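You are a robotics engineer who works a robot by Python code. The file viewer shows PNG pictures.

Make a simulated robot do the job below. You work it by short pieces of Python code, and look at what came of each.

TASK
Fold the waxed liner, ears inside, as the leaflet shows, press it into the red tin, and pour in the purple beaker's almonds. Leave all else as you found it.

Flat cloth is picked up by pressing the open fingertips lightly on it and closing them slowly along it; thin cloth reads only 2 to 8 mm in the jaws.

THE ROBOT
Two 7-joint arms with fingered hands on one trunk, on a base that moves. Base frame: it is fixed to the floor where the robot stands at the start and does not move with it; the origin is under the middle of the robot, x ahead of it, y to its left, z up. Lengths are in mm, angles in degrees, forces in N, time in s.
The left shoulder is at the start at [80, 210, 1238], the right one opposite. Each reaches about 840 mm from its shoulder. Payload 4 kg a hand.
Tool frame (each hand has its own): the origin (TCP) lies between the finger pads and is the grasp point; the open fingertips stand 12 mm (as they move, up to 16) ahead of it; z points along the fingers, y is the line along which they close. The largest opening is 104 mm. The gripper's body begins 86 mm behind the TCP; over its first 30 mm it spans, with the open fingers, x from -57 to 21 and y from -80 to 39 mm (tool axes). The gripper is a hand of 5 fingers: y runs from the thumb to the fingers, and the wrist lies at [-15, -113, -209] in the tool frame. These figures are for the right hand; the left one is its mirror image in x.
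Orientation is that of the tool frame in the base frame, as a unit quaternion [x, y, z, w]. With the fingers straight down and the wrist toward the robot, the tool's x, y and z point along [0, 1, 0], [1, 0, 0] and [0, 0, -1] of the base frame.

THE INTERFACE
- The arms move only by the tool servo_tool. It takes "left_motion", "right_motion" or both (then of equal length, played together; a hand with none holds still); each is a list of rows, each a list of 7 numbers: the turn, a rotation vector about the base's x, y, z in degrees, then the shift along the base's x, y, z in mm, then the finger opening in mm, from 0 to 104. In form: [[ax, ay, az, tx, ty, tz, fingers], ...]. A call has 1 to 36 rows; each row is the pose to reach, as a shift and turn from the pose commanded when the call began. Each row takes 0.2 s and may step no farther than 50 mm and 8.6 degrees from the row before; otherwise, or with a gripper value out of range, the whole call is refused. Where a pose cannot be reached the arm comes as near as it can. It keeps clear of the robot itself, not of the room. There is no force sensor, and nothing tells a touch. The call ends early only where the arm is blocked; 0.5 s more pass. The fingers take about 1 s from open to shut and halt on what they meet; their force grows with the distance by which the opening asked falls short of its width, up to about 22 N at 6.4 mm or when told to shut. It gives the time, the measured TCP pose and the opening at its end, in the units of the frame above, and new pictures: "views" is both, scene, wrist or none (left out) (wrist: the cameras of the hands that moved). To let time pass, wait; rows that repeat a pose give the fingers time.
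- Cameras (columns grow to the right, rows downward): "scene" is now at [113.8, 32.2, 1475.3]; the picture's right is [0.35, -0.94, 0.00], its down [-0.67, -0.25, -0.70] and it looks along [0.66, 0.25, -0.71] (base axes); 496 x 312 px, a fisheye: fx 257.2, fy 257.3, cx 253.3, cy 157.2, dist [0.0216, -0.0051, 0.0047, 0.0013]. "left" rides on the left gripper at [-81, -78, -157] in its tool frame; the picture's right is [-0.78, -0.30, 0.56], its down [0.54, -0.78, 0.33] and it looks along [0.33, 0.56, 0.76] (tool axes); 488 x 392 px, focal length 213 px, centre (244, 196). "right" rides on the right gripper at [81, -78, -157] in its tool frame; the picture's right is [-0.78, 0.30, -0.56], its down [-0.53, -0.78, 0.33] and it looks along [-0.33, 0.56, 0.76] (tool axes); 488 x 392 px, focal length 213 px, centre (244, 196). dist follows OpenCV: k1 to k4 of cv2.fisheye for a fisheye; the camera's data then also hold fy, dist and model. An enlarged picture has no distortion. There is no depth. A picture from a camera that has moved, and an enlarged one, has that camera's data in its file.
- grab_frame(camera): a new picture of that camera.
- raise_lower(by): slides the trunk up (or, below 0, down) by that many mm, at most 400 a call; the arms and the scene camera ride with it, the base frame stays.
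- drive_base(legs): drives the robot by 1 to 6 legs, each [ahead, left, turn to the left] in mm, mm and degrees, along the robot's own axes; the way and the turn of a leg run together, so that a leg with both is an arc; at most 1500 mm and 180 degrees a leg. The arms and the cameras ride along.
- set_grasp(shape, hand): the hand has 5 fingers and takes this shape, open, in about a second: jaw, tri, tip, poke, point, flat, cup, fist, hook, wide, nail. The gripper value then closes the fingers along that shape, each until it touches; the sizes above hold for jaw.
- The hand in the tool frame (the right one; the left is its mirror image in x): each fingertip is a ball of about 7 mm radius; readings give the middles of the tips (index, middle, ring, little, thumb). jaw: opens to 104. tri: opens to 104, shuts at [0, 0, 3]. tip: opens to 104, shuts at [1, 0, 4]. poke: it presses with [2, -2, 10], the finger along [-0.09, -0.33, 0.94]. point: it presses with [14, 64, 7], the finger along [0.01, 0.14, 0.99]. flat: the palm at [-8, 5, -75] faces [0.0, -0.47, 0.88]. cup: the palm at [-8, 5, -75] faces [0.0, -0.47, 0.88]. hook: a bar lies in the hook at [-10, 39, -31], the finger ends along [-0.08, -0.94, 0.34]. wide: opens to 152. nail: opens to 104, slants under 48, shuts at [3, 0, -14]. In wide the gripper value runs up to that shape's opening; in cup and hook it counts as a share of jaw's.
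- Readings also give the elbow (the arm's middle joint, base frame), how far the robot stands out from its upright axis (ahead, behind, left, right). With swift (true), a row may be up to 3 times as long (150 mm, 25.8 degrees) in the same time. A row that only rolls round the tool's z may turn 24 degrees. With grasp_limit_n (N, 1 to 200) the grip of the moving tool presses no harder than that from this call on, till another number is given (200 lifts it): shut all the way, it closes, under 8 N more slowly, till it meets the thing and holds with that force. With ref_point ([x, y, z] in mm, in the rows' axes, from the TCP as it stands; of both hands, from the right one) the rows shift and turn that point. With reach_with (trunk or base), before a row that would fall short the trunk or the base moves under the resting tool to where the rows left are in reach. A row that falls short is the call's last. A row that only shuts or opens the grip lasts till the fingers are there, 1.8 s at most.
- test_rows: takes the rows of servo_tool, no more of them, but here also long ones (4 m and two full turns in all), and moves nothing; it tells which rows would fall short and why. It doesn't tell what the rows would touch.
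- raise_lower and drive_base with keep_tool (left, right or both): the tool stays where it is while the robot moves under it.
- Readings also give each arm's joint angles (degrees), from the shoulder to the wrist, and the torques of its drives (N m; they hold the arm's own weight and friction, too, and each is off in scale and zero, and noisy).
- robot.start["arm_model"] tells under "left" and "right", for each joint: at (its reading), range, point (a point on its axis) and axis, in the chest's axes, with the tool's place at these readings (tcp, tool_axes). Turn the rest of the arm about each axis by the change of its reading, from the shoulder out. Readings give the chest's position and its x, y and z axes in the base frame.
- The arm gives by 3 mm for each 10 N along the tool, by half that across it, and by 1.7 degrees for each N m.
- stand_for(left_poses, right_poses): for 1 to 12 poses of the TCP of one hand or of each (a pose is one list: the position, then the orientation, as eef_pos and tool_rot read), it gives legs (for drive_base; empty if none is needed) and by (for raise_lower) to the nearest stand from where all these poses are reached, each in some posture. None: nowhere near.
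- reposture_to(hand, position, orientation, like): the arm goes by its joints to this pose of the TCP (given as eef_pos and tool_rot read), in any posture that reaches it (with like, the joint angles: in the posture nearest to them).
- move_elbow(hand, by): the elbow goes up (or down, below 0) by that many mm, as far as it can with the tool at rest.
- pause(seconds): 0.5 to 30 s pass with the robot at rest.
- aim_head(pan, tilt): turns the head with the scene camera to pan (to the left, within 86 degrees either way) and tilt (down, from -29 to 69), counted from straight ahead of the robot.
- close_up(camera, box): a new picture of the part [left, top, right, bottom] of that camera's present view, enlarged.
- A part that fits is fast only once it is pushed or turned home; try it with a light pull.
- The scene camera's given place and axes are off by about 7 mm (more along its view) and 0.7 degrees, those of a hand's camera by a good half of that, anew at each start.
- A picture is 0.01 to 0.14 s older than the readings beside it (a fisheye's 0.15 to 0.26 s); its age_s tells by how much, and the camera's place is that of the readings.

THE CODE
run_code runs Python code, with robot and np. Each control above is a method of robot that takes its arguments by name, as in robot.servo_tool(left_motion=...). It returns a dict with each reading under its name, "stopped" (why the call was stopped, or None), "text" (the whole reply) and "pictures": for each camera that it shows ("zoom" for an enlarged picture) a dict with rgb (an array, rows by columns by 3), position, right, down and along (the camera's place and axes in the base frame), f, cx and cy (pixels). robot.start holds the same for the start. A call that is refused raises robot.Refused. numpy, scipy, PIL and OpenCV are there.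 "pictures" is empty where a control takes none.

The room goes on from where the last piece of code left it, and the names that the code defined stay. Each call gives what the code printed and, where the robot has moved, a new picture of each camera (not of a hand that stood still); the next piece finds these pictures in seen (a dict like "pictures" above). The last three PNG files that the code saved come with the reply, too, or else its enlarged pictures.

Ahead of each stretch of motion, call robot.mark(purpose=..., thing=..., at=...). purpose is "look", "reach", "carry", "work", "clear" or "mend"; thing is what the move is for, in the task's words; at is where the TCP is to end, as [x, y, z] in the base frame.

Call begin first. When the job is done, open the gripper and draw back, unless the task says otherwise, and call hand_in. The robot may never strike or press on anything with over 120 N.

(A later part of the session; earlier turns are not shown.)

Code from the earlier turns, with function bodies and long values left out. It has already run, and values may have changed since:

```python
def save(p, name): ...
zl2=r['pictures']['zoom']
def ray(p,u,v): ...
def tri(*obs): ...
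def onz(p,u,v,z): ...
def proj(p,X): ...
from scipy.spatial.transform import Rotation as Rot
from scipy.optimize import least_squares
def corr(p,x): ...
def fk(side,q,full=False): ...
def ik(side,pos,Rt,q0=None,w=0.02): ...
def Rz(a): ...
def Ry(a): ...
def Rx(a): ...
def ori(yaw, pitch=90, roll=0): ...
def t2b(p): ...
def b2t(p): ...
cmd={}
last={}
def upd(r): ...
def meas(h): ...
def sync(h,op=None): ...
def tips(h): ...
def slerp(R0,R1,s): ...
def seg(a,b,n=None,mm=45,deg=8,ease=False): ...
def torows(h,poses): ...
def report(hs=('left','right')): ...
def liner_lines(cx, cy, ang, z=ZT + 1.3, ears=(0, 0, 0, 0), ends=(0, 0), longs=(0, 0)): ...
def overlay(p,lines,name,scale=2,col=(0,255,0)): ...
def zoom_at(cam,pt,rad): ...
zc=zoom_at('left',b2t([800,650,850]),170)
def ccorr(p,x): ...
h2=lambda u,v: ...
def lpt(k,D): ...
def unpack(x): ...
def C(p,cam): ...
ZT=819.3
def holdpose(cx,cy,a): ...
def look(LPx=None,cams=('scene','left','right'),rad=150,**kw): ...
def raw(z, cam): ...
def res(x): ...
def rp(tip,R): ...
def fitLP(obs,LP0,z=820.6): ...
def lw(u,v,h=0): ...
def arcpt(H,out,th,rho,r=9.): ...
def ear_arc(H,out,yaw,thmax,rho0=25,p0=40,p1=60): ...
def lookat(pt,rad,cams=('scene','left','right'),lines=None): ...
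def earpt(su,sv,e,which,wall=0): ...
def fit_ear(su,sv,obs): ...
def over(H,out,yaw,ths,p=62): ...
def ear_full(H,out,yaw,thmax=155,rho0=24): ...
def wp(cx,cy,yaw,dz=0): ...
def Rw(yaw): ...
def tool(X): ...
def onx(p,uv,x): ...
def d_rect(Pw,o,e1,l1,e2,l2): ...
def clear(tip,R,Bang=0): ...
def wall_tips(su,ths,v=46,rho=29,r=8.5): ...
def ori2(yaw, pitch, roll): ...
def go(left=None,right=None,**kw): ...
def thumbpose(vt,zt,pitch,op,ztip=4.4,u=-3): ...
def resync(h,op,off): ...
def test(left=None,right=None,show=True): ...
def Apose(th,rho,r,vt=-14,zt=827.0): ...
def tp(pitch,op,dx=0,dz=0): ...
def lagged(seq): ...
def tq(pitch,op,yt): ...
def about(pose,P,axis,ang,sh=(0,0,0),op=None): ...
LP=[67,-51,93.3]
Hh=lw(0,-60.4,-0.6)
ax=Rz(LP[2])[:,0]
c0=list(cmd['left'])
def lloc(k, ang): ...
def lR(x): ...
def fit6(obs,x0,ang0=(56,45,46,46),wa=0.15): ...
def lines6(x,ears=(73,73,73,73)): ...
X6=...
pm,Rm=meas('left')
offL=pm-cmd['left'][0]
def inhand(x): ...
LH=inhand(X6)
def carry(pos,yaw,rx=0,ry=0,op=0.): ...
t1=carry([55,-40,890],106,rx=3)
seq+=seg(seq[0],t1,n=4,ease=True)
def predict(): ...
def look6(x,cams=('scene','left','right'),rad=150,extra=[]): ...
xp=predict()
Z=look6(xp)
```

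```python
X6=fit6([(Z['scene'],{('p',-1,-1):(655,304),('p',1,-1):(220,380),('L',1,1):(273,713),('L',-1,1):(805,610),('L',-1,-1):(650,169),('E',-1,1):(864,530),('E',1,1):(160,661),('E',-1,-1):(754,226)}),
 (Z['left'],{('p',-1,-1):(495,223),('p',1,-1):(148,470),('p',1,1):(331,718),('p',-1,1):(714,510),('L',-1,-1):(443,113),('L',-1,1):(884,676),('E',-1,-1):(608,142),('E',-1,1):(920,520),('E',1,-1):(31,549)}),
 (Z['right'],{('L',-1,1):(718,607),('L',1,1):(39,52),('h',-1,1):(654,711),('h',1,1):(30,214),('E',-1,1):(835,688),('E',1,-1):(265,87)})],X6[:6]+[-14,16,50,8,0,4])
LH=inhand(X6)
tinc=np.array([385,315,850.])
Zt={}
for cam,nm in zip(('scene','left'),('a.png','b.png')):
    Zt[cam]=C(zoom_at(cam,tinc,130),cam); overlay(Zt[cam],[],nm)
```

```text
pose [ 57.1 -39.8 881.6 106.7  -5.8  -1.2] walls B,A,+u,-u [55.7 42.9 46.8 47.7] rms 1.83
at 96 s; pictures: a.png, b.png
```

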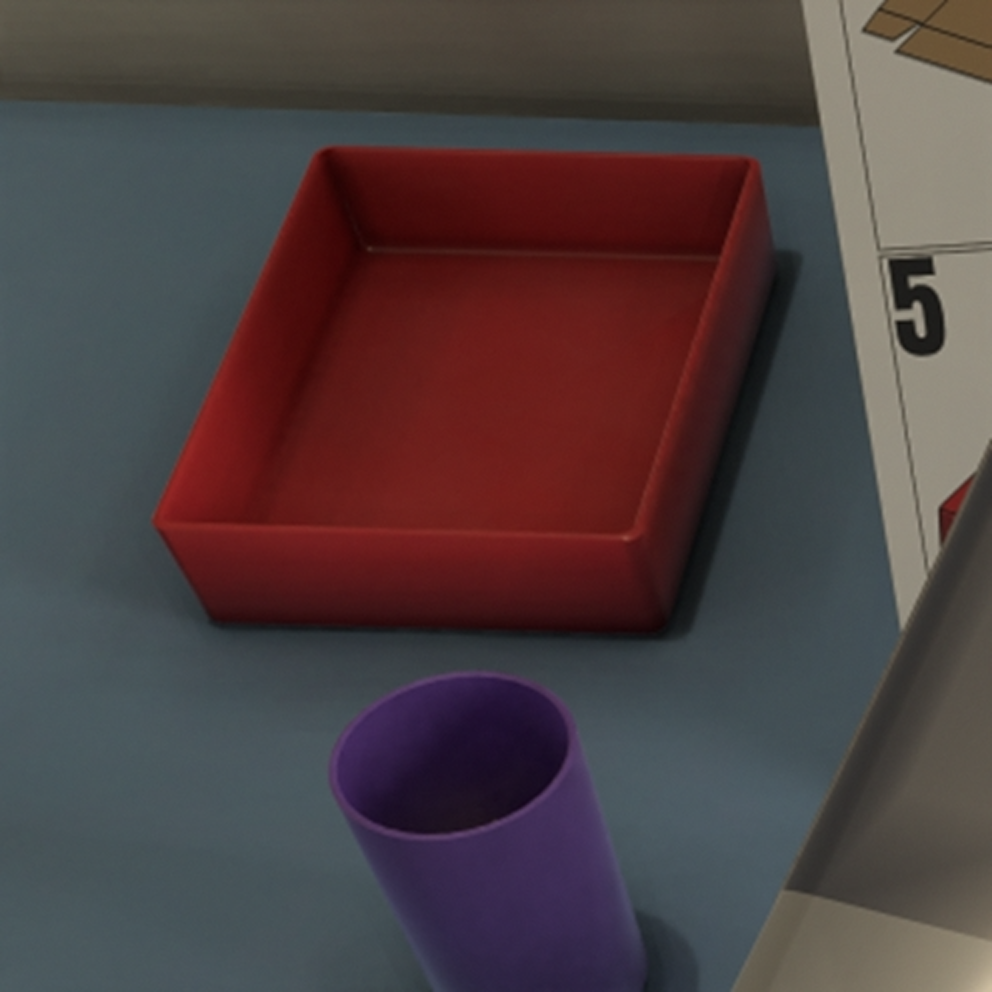

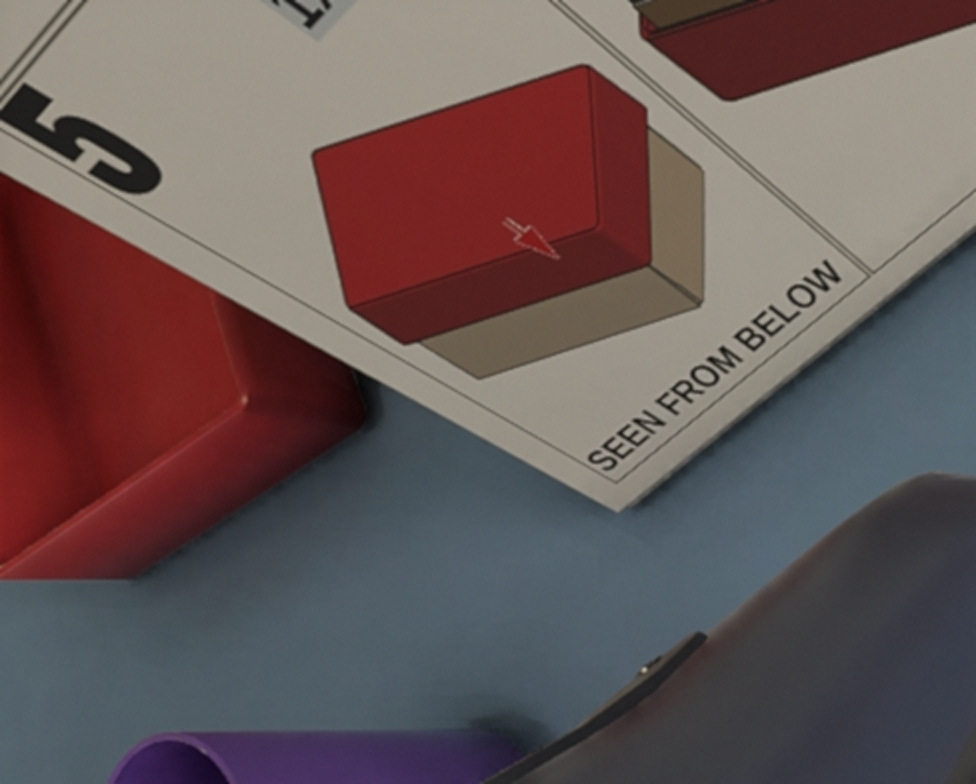

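```python
def tpt(x,sx,sy,top): return Rz(x[2])@np.array([sx*x[3]/2,sy*x[4]/2,0])+[x[0],x[1],ZT+(x[5] if top else 0)]
def tin_lines(x):
    L=[np.array([tpt(x,a,b,t) for a,b in((1,1),(1,-1),(-1,-1),(-1,1),(1,1))]) for t in (0,1)]
    return L+[np.array([tpt(x,a,b,0),tpt(x,a,b,1)]) for a in(1,-1) for b in (1,-1)]
TO=[(Zt['scene'],{(1,1,1):h2(319,147),(1,-1,1):h2(758,156),(-1,-1,1):h2(637,541),(-1,1,1):h2(155,523),(-1,1,0):h2(211,621),(-1,-1,0):h2(667,633),(1,-1,0):h2(776,270)}),
 (Zt['left'],{(-1,-1,1):h2(247,404),(-1,-1,0):h2(365,422)}),
 (C(zl2,'left'),{(1,-1,1):(167,66),(1,1,1):(64,218),(-1,1,1):(129,321),(-1,-1,1):(253,141)}),
 (C(zc,'left'),{(1,-1,1):(208,87),(1,1,1):(86,219),(-1,1,1):(131,330),(-1,-1,1):(281,178),(-1,1,0):(165,357)})]
def fit_tin(TO,x0):
    f=lambda x:np.concatenate([proj(p,t2b(tpt(x,*k)))-uv for p,d in TO for k,uv in d.items()])
    s=least_squares(f,x0);print('tin',s.x,'rms',np.sqrt(np.mean(s.fun**2)).round(2));return s.x
TIN=fit_tin(TO,[385,315,2,168,128,36]); fit_tin(TO[:1],TIN)
overlay(Zt['scene'],tin_lines(TIN),'a.png')
ps=Zt['scene']
for zt in (895,900,905,910): 
    q=[b2t(onz(ps,*h2(*uv),zt)) for uv in((329,772),(578,735),(480,672),(428,839))];print(zt,np.mean(q,0),np.linalg.norm(q[0]-q[1]),np.linalg.norm(q[2]-q[3]))
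print('beaker top',b2t(tri((ps,*h2(454,755)),(C(zl2,'left'),265,187),(C(zc,'left'),297,223))[0]))
print('leaflet corner',b2t(onz(Zt['left'],*h2(618,513),ZT+3)))
tgt=carry([TIN[0],TIN[1],ZT+TIN[5]],180+TIN[2]); print(tgt[0],tgt[1]*10,'wrist',tgt[0]+tgt[1]@np.array([15,-113,-209]))
for rx_,ry_ in ((-250,220),(-280,200),(-280,260),(-310,220),(-260,130)):
    q,e,a=ik('left',tgt[0]-[rx_,ry_,1238],tgt[1],[-14,55,0,45,0,-95,90]); q2,e2,a2=ik('left',np.array([TIN[0],TIN[1],835])-[rx_,ry_,1238],ori(TIN[2]),[0,40,0,60,0,-70,0])
    print(rx_,ry_,np.round(q),round(e),'| press',np.round(q2),round(e2))
```

```text
tin [440.5 333.    1.4 169.8 130.   35.6] rms 3.0
tin [441.6 334.1   1.5 169.1 130.3  35.4] rms 2.01
895 [229.3 268.9 895. ] 58.503879933128005 57.53825558596088
900 [224.1 266.  900. ] 57.99272943787437 57.03554178522826
905 [218.9 263.  905. ] 57.481578942620565 56.532827984495526
910 [213.6 260.  910. ] 56.9704284473669 56.0301141837628
beaker top [224.4 266.3 898.6]
leaflet corner [289.1 183.2 822.3]
[441.3 402.5 869. ] [[-9.9  1.   0.7]
 [ 0.5  8.4 -5.5]
 [-1.2 -5.4 -8.3]] wrist [ 399.5  423.2 1102.5]
-250 220 [ -0.  68.  -1.  17.  -3. -78.  89.] 0 | press [ -9.  47.  -2.  44.  -7. -55.  14.] 0
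-280 200 [  1.  76.  -2.   2.  -2. -68.  88.] 7 | press [ -6.  54.  -2.  31.  -5. -49.  12.] 0
-280 260 [ -4.  76.  -2.   2.  -2. -68.  94.] 7 | press [-12.  58.  -4.  25.  -9. -48.  21.] 0
-310 220 [ -1.  76.  -2.   2.  -2. -63.  91.] 19 | press [ -8.  68.  -4.   6.  -6. -38.  16.] 0
-260 130 [  8.  76.  -1.   2.  -2. -70.  80.] 1 | press [  1.  48.   0.  43.  -1. -53.   1.] 0
at 96 s; pictures: a.png
```

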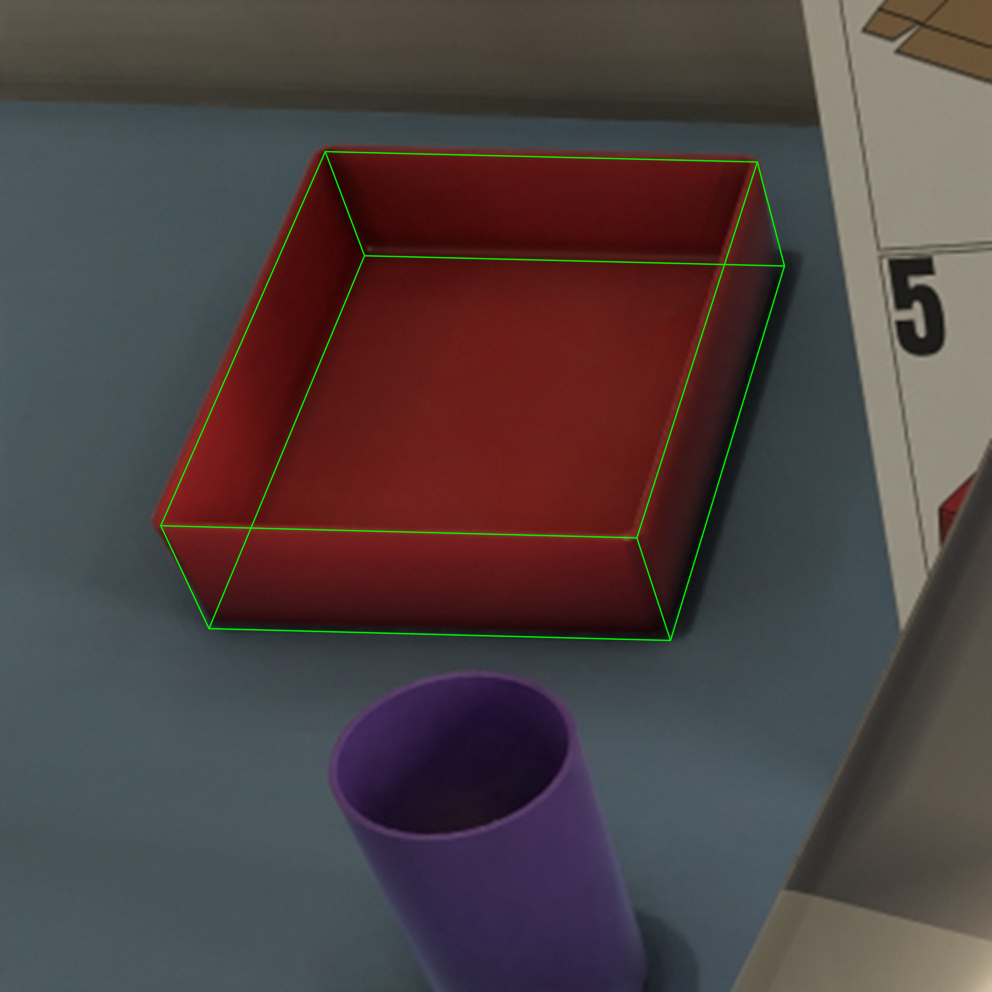

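```python
robot.mark(purpose='carry',thing='waxed liner',at=list(t2b(tgt[0])))
p_before={h:meas(h)[0] for h in ('left','right')}
r=upd(robot.raise_lower(by=60))
for h in ('left','right'): cmd[h][0]=cmd[h][0]+[0,0,60]
report()
t2=carry([38,112,945],181.4)
seq=seg(cmd['left'],t2,n=12,ease=True)
ok=test(left=seq)
if ok:
    r=go(left=seq); print(last['left_fingertips'])
    xp=predict(); print(xp); Z=look6(xp,cams=('scene','left'))
```

```text
left pos [121.5 -22.5 962.4] err [-1.1 -1.1 -0.9] rot err [ 0.3 -0.3 -0. ] open 7.2 q [-12.9, 53.5, -3.5, 51.5, 2.9, -93.9, 28.2] tau [0.37, 13.24, -0.26, 6.34, 0.17, 0.26, -0.02]
   tips [[129.7, -26.5, 956.6], [125.9, -11.4, 955.8], [124.7, 5.3, 957.2], [127.5, 22.6, 965.1], [121.9, -24.1, 962.3]]
right pos [-135.8 -259.4  938.2] err [-2.  -2.3 -1.3] rot err [0.  0.1 0.1] open 96.1 q [-63.3, -66.6, 25.5, 113.1, -141.2, -24.3, 173.0] tau [2.26, -9.27, 2.33, 7.72, 0.0, -1.5, 0.15]
   tips [[-100.4, -223.3, 979.2], [-167.5, -288.4, 977.4], [-164.5, -305.3, 979.9], [-160.8, -317.5, 982.0], [-139.5, -241.1, 978.1]]
every row is in reach
t 100.4
left pos [ 36.1 180.  960.5] err [-2.7 -1.5  1.3] rot err [0.2 0.2 0. ] open 7.2 q [-1.3, 31.7, 13.7, 88.4, -10.6, -111.5, 72.0] tau [0.1, 8.64, -1.28, 5.44, 0.1, 0.23, -0.03]
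   tips [[43.8, 186.2, 953.6], [27.6, 187.0, 952.9], [10.4, 189.8, 953.8], [-5.7, 197.8, 960.6], [37.9, 180.0, 960.4]]
[[-6.5, 9.7, 2.9], [9.7, 9.1, 1.9], [26.8, 9.2, -1.5], [42.4, 10.6, -12.7], [-1.7, 0.2, 0.2]]
[  37.   111.7  945.5 -178.6   -0.2   -0.2   55.7   42.9   46.8   47.7]
at 100 s; pictures: scene, right, left, a.png, b.png
```

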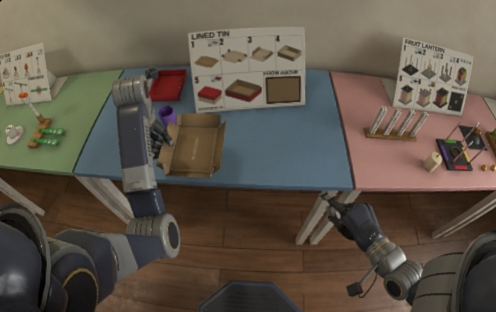

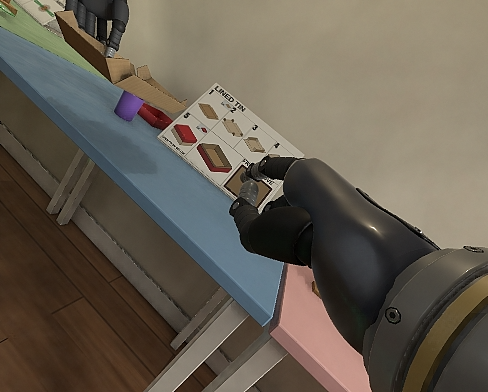

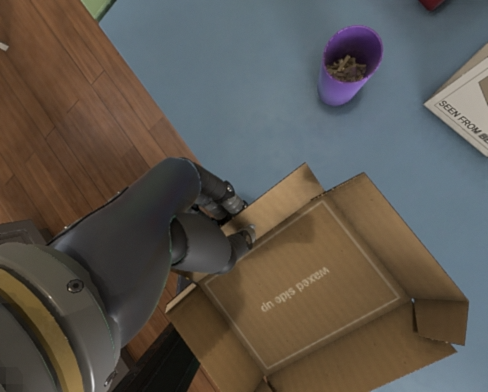

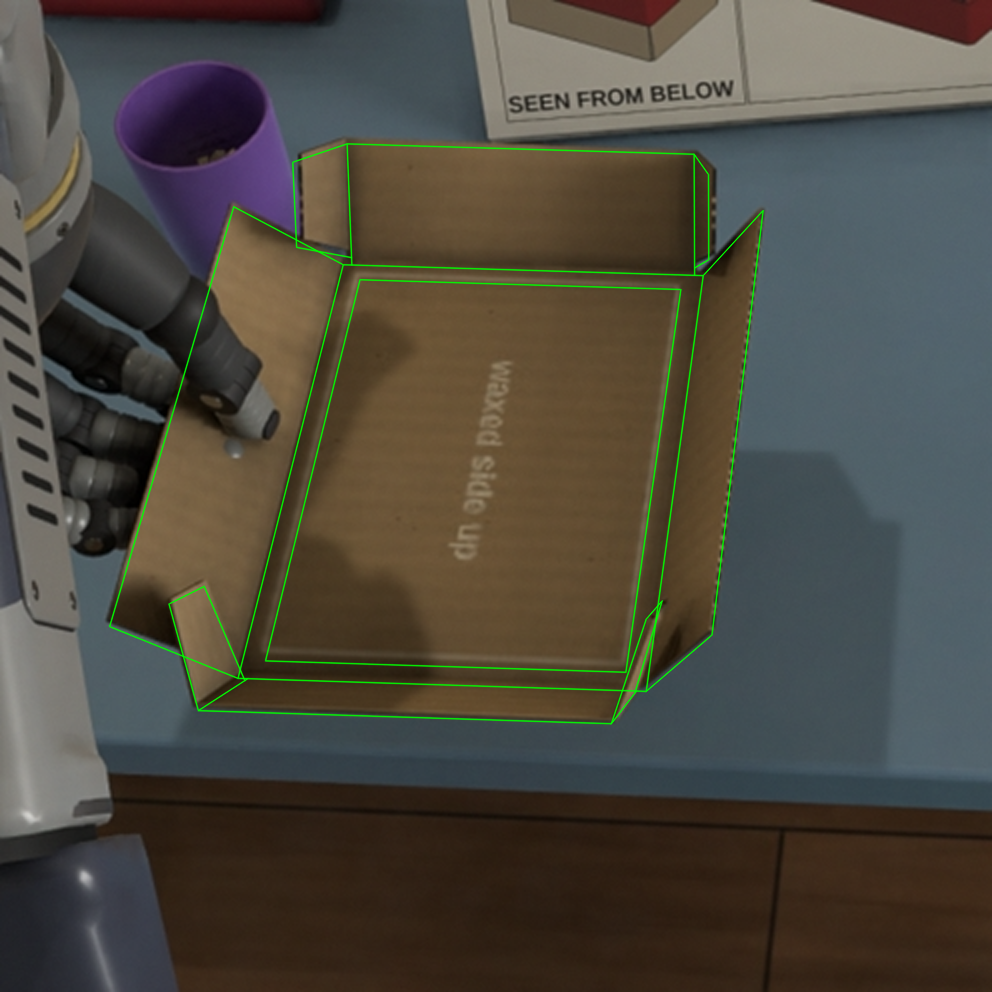

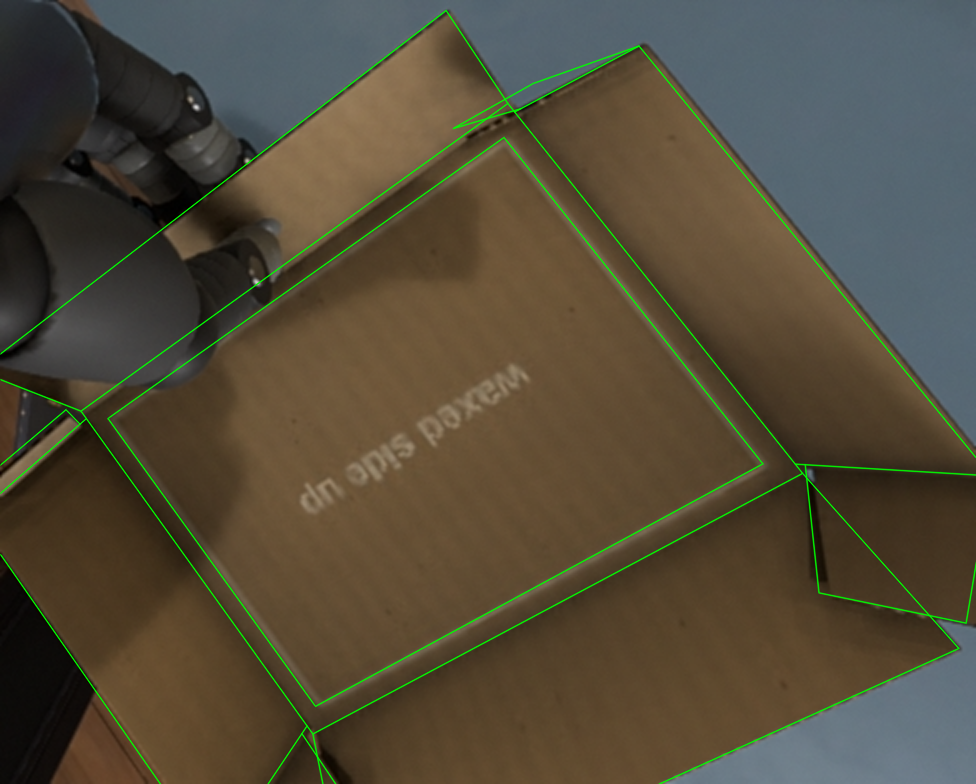

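```python
robot.mark(purpose='carry',thing='waxed liner',at=list(t2b([300,450,960])))
offs={h:meas(h)[0]-cmd[h][0] for h in ('left','right')}
r=upd(robot.drive_base(legs=[[262,270,0]])); print(r['stopped'],r['robot x, y, heading'],b2t([*r['robot x, y, heading'][:2],0]),r['stands out'])
r=upd(robot.aim_head(pan=10,tilt=52))
for h in ('left','right'): resync(h,0.,offs[h])
report()
xp=predict(); print(xp)
Zt={}
for cam,nm in zip(('scene','left','right'),('a.png','b.png','c.png')):
    Zt[cam]=C(zoom_at(cam,[400,345,870],150),cam); overlay(Zt[cam],tin_lines(TIN)+lines6(xp),nm)
```

```text
None [295.2, 333.9, 21.9] [-210.   198.7    0. ] [531.0, 270.0, 333.0, 535.0]
left pos [297.3 445.4 961.2] err [-2.7 -1.5  1.3] rot err [0. 0. 0.] open 5.1 q [-1.2, 31.8, 13.7, 88.3, -10.6, -111.5, 71.9] tau [0.37, 8.64, -1.07, 5.33, 0.11, 0.21, -0.05]
   tips [[303.1, 450.7, 952.8], [288.2, 451.6, 954.1], [271.2, 452.8, 955.6], [255.4, 463.2, 961.3], [299.5, 444.7, 962.2]]
right pos [122.7   6.5 939.4] err [-2.4 -1.1 -0.9] rot err [0. 0. 0.] open 96.1 q [-63.2, -66.6, 25.6, 113.3, -141.1, -23.9, 172.8] tau [1.52, -8.52, 1.9, 7.49, -0.07, -1.56, 0.16]
   tips [[158.2, 42.7, 980.2], [90.9, -22.2, 978.7], [93.8, -39.1, 981.3], [97.5, -51.4, 983.4], [119.0, 25.0, 979.3]]
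[ 298.   377.1  946.2 -178.7   -0.2   -0.2   55.7   42.9   46.8   47.7]
at 104 s; pictures: scene, right, left, a.png, b.png, c.png
```

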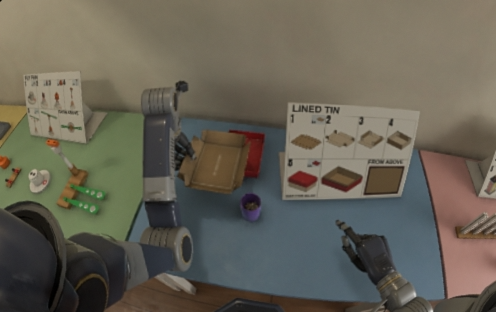

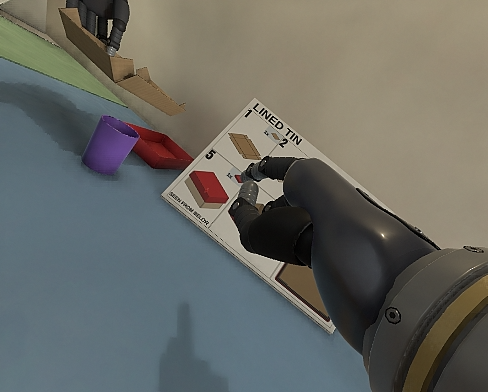

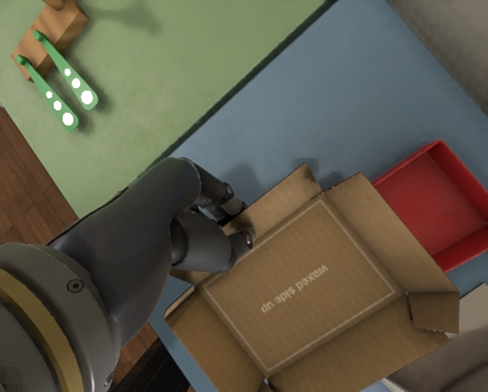

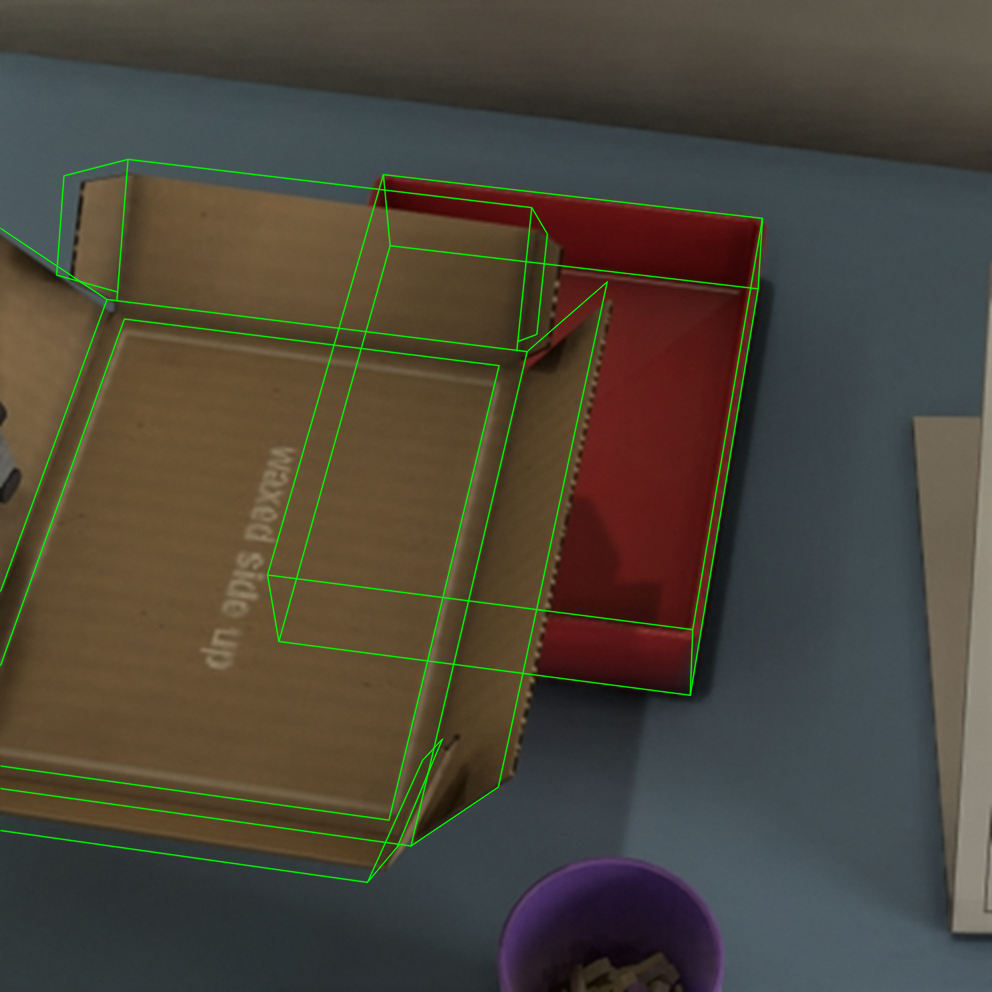

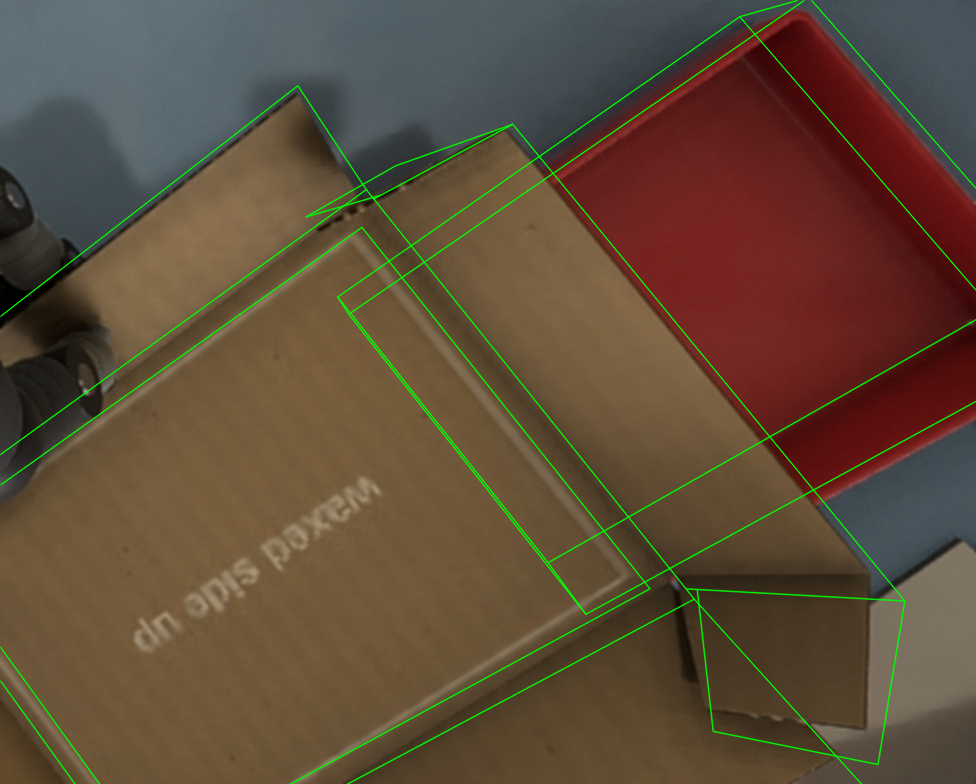

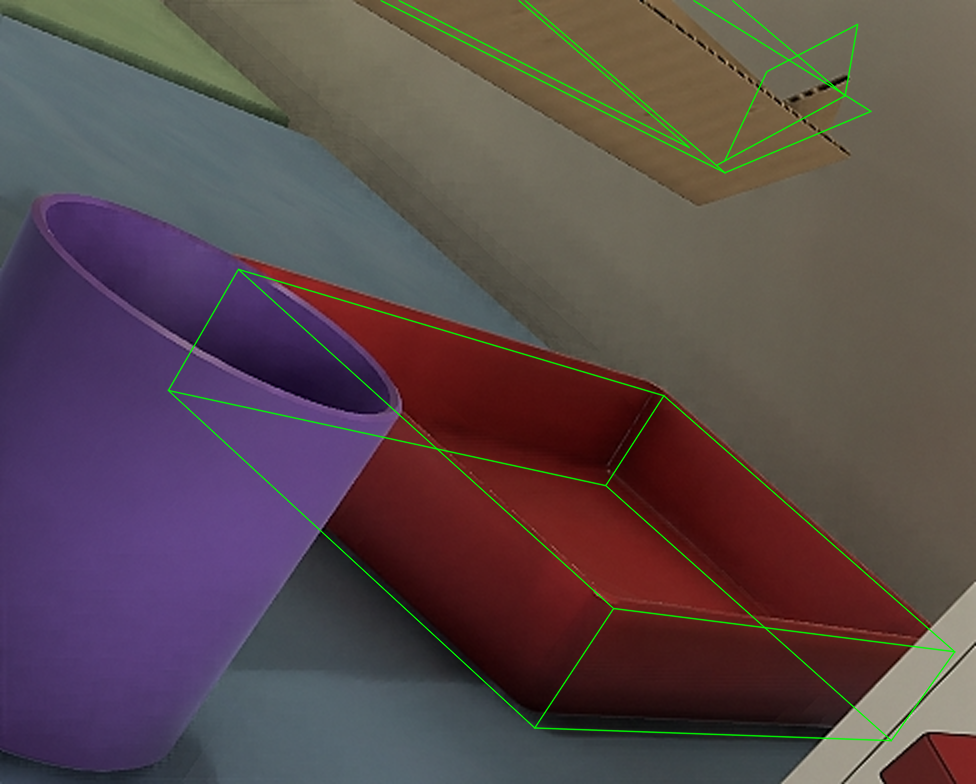

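```python
Zt={}
for cam,nm in zip(('scene','left','right'),('a.png','b.png','c.png')):
    Zt[cam]=C(zoom_at(cam,[441,325,850],100),cam); overlay(Zt[cam],[],nm)
```

```text
at 104 s; pictures: a.png, b.png, c.png
```

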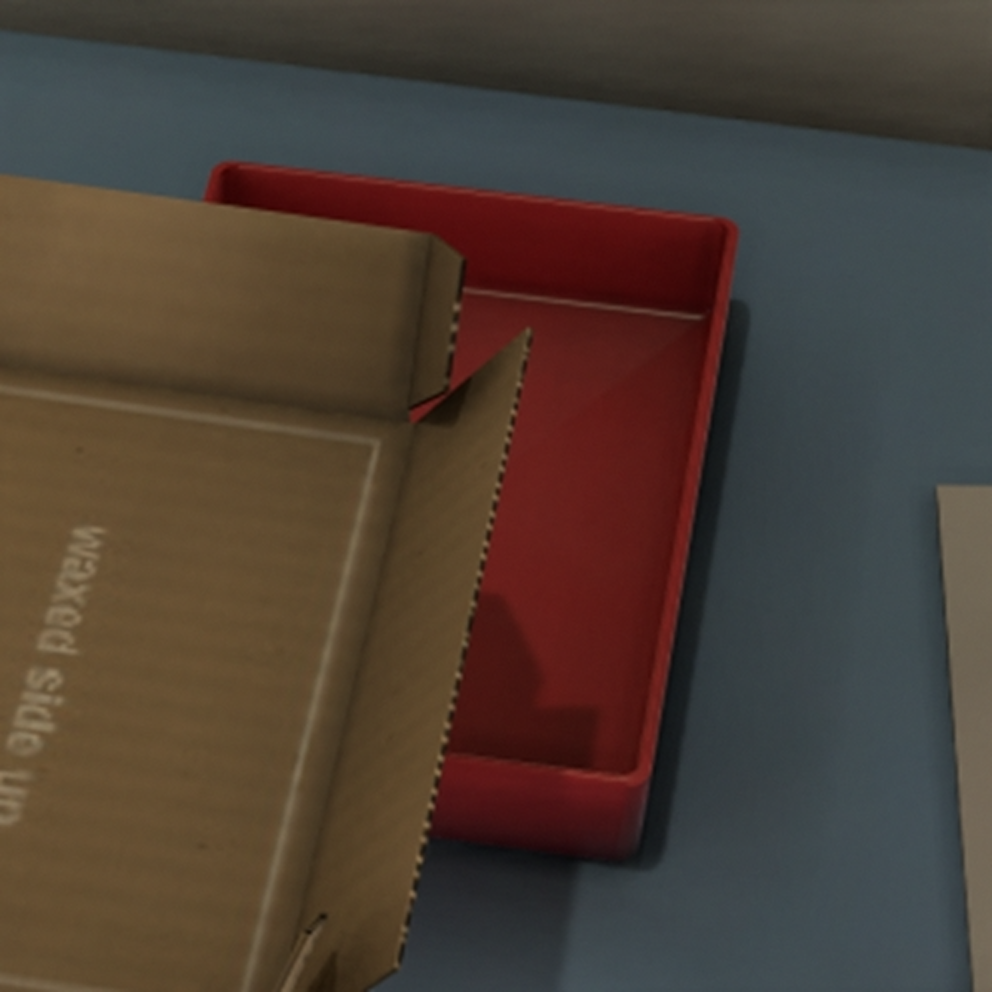

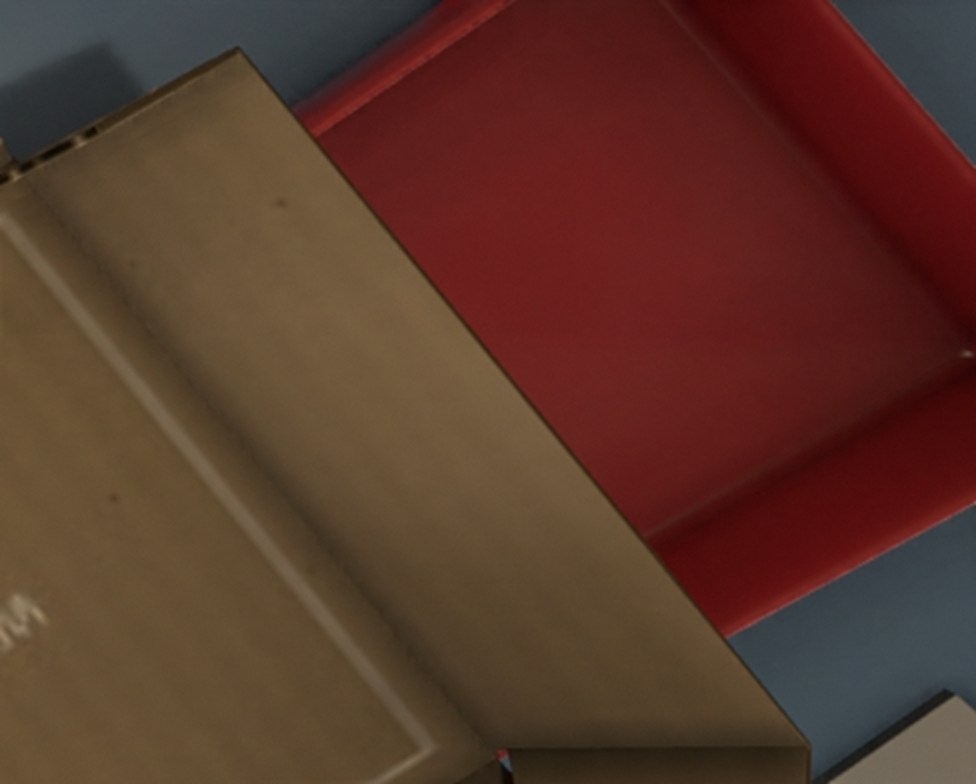

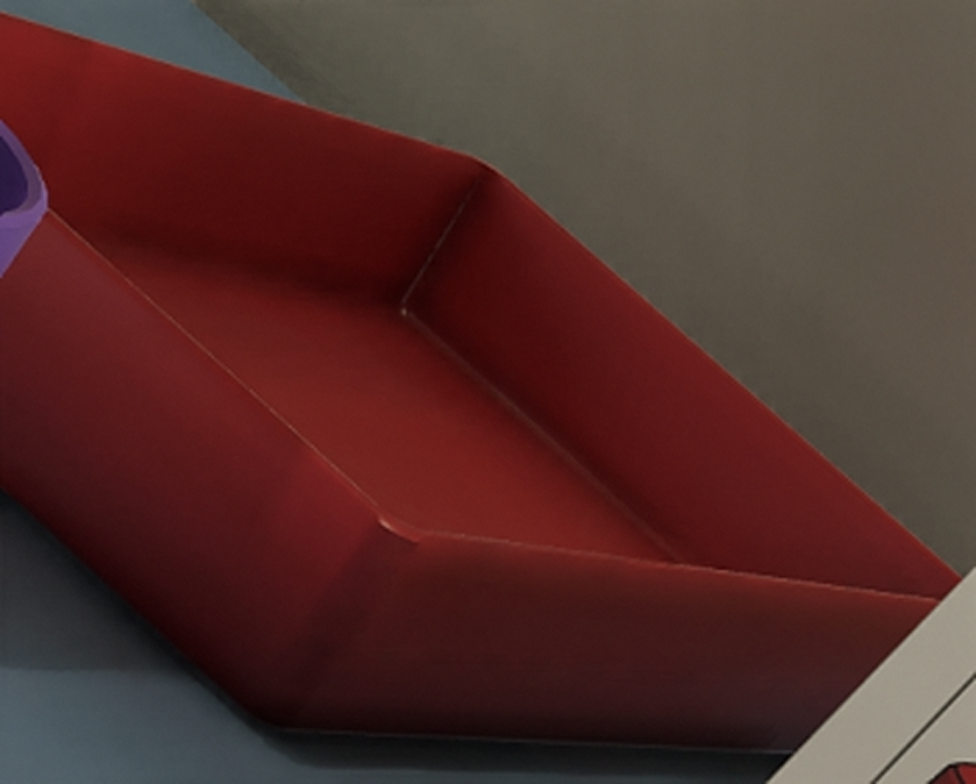

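```python
Z=look6(xp)
```

```text
at 104 s; pictures: a.png, b.png, c.png
```

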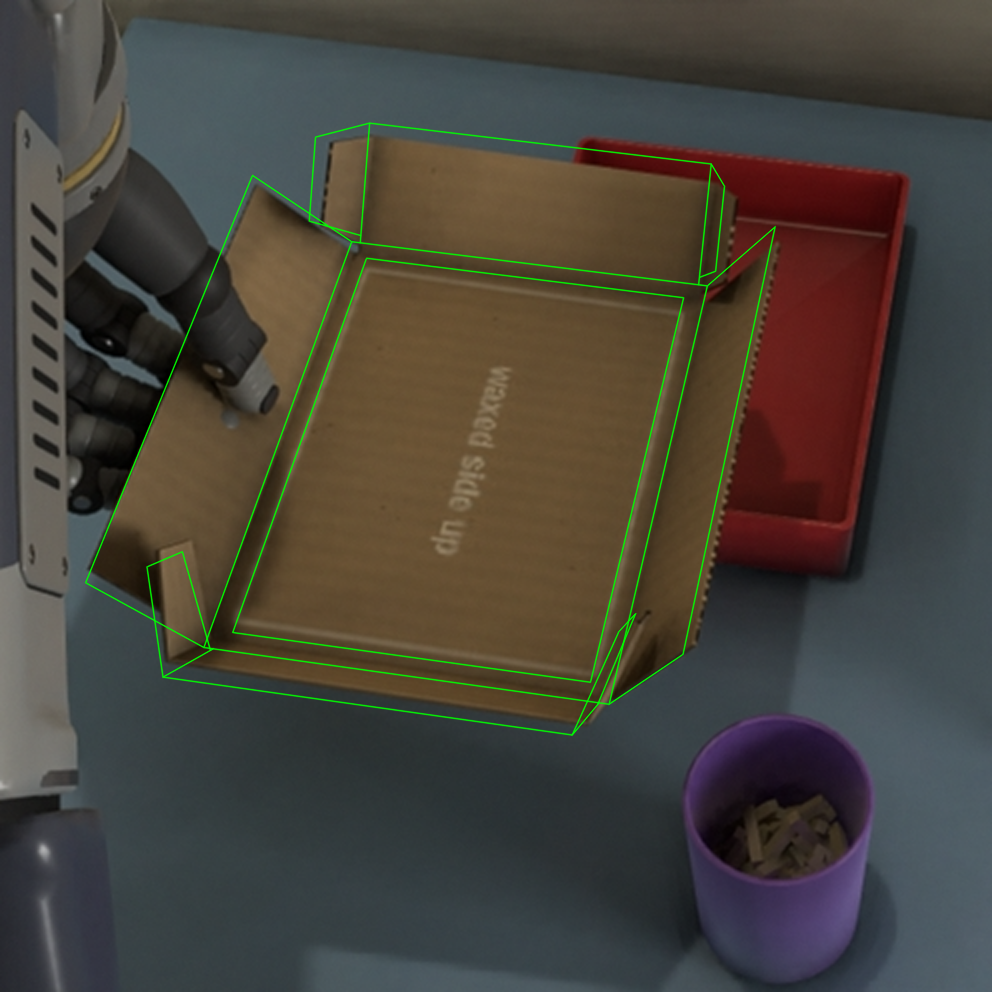

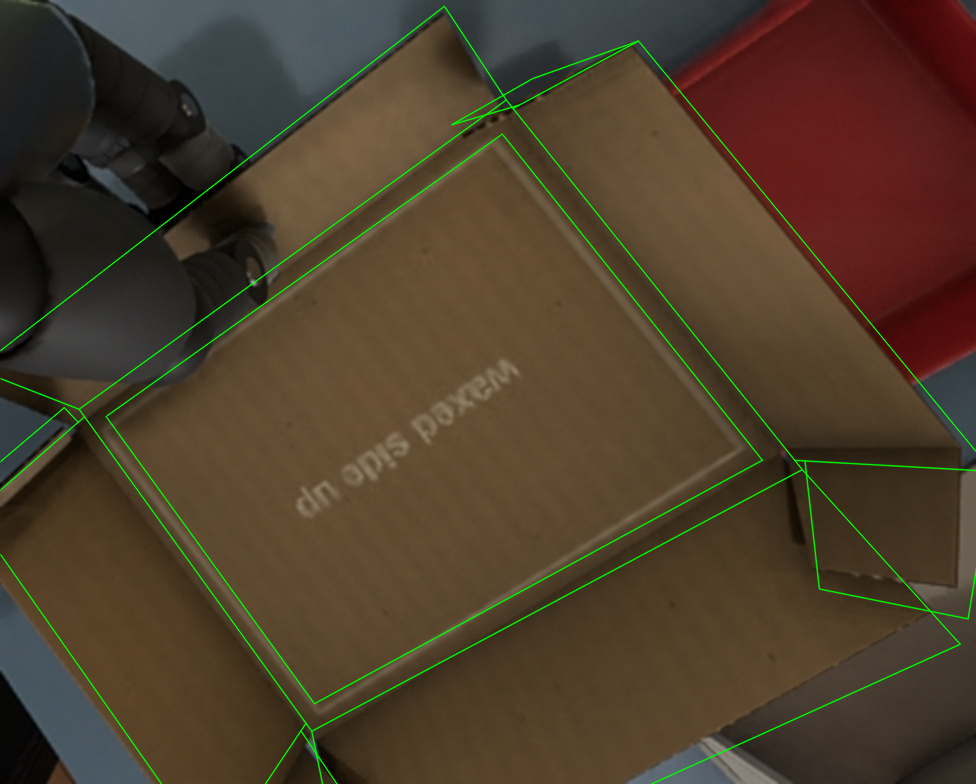

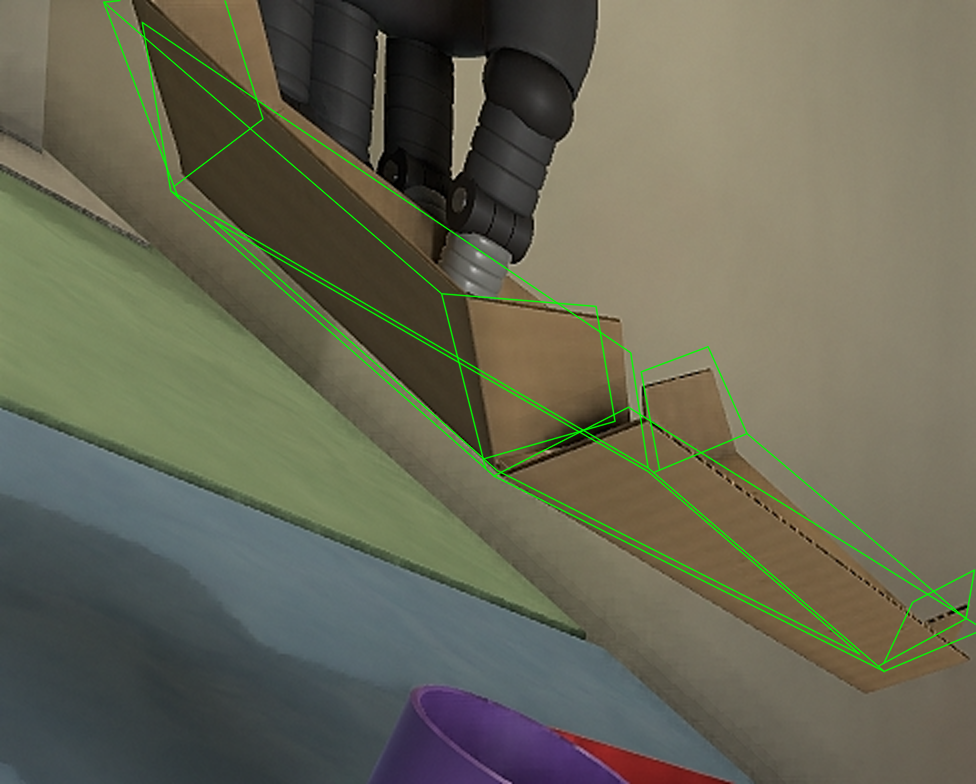

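```python
X6=fit6([(Z['scene'],{('p',-1,-1):(367,268),('p',-1,1):(683,313),('p',1,1):(596,673),('p',1,-1):(238,622),('L',-1,-1):(256,185),('L',-1,1):(779,242),('L',1,1):(696,648),('L',1,-1):(91,570),('E',1,-1):(168,659),('E',1,1):(590,722),('E',-1,-1):(372,136),('E',-1,1):(714,181)}),
 (Z['left'],{('p',-1,-1):(497,142),('p',-1,1):(743,447),('p',1,1):(316,713),('L',-1,-1):(446,14),('E',-1,-1):(631,44),('E',-1,1):(961,447)}),
 (Z['right'],{('h',1,-1):(182,176),('h',1,1):(499,477),('h',-1,1):(867,692),('L',-1,1):(968,658),('L',1,1):(646,419),('E',1,1):(470,298)})],xp[:6])
LH=inhand(X6)
ED={'far':((1,1),(1,-1)),'near':((-1,1),(-1,-1)),'left':((1,1),(-1,1)),'right':((1,-1),(-1,-1))}
def edge_res(x,p,e,kind,uv):
    y=np.array(x[:6],float)
    if kind=='in': y[3:5]-=2*x[6]
    a,b=[proj(p,t2b(tpt(y,*k,kind!='bot'))) for k in ED[e]];d=(b-a)/np.linalg.norm(b-a);q=np.array(h2(*uv))-a
    return d[0]*q[1]-d[1]*q[0]
EO=[('scene','far','out',[(240,162),(720,217)]),('scene','right','out',[(738,240),(650,760)]),('scene','near','out',[(450,765),(625,783)]),('scene','left','out',[(213,172),(205,198)]),
('scene','far','in',[(240,169),(715,224)]),('scene','right','in',[(724,240),(636,760)]),('scene','near','in',[(450,755),(625,773)]),('scene','near','bot',[(435,838),(610,860)]),
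('left','far','out',[(830,0),(976,170)]),('left','right','out',[(730,636),(976,503)]),('left','left','in',[(315,137),(515,0)]),
('right','left','out',[(0,14),(460,155)]),('right','far','out',[(510,180),(955,575)]),('right','near','in',[(60,218),(370,505)]),('right','right','in',[(430,532),(935,600)]),('right','near','bot',[(10,490),(240,710)]),('right','right','bot',[(320,731),(780,750)])]
def fit_rim(cams,x0,prior=0):
    f=lambda x:np.r_[[edge_res(x,Zt[c_],e,k,uv) for c_,e,k,U in EO if c_ in cams for uv in U],(x[3:]-x0[3:])*prior]
    s=least_squares(f,x0);print(cams,'tin',s.x,'rms',np.sqrt(np.mean(s.fun**2)).round(2));return s.x
TIN7=fit_rim(('scene','left','right'),np.r_[TIN,2.5])
for c_ in('scene','left','right'): fit_rim((c_,),TIN7,3)
```

```text
pose [ 297.3  375.9  944.8 -178.1   -2.4   -3.9] walls B,A,+u,-u [56.1 43.1 47.7 48.8] rms 1.15
('scene', 'left', 'right') tin [437.4 332.6   1.1 168.6 130.3  37.8   1.1] rms 4.63
('scene',) tin [437.  332.5   1.5 169.5 131.   37.2   1.1] rms 2.5
('left',) tin [437.1 330.5   1.2 168.6 130.6  38.    0.8] rms 0.64
('right',) tin [442.8 338.4   1.3 168.7 130.4  36.   -0.2] rms 2.21
at 104 s; pictures: none, as the robot has not moved
```

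```python
TIN=np.array([437.2,332.0,1.3,170,131,37.0]); ZR=ZT+37
offL=meas('left')[0]-cmd['left'][0]
ta=carry([415,340,915],181.3); tb=carry([TIN[0],TIN[1],ZR+15],181.3)
seq=seg(cmd['left'],ta,n=4)+seg(ta,tb,n=3,ease=True)
assert test(left=seq)
robot.mark(purpose='carry',thing='waxed liner',at=list(t2b(tb[0])))
r=go(left=seq); print(last['left_fingertips'])
xp=predict(); print(xp); Z=look6(xp,rad=125)
```

```text
every row is in reach
t 106.6
left pos [437.1 401.8 885.5] err [-2.5 -1.8  1.9] rot err [ 0.1 -0.1 -0.1] open 5.1 q [-2.4, 48.5, 13.2, 44.4, -10.2, -81.1, 80.3] tau [-0.04, 12.21, -1.34, 6.59, 0.1, 0.44, 0.02]
   tips [[446.8, 407.5, 877.9], [428.7, 407.9, 877.5], [411.9, 409.5, 876.9], [395.6, 420.1, 881.9], [439.3, 401.2, 886.6]]
[[-7.7, 10.4, 4.0], [10.1, 8.1, 1.9], [26.8, 7.2, -0.6], [42.4, 10.6, -12.7], [-2.4, -0.8, -0.3]]
[ 437.3  331.7  871.7 -178.8   -0.1    0.2   56.1   43.1   47.7   48.8]
at 107 s; pictures: scene, left, a.png, b.png, c.png
```

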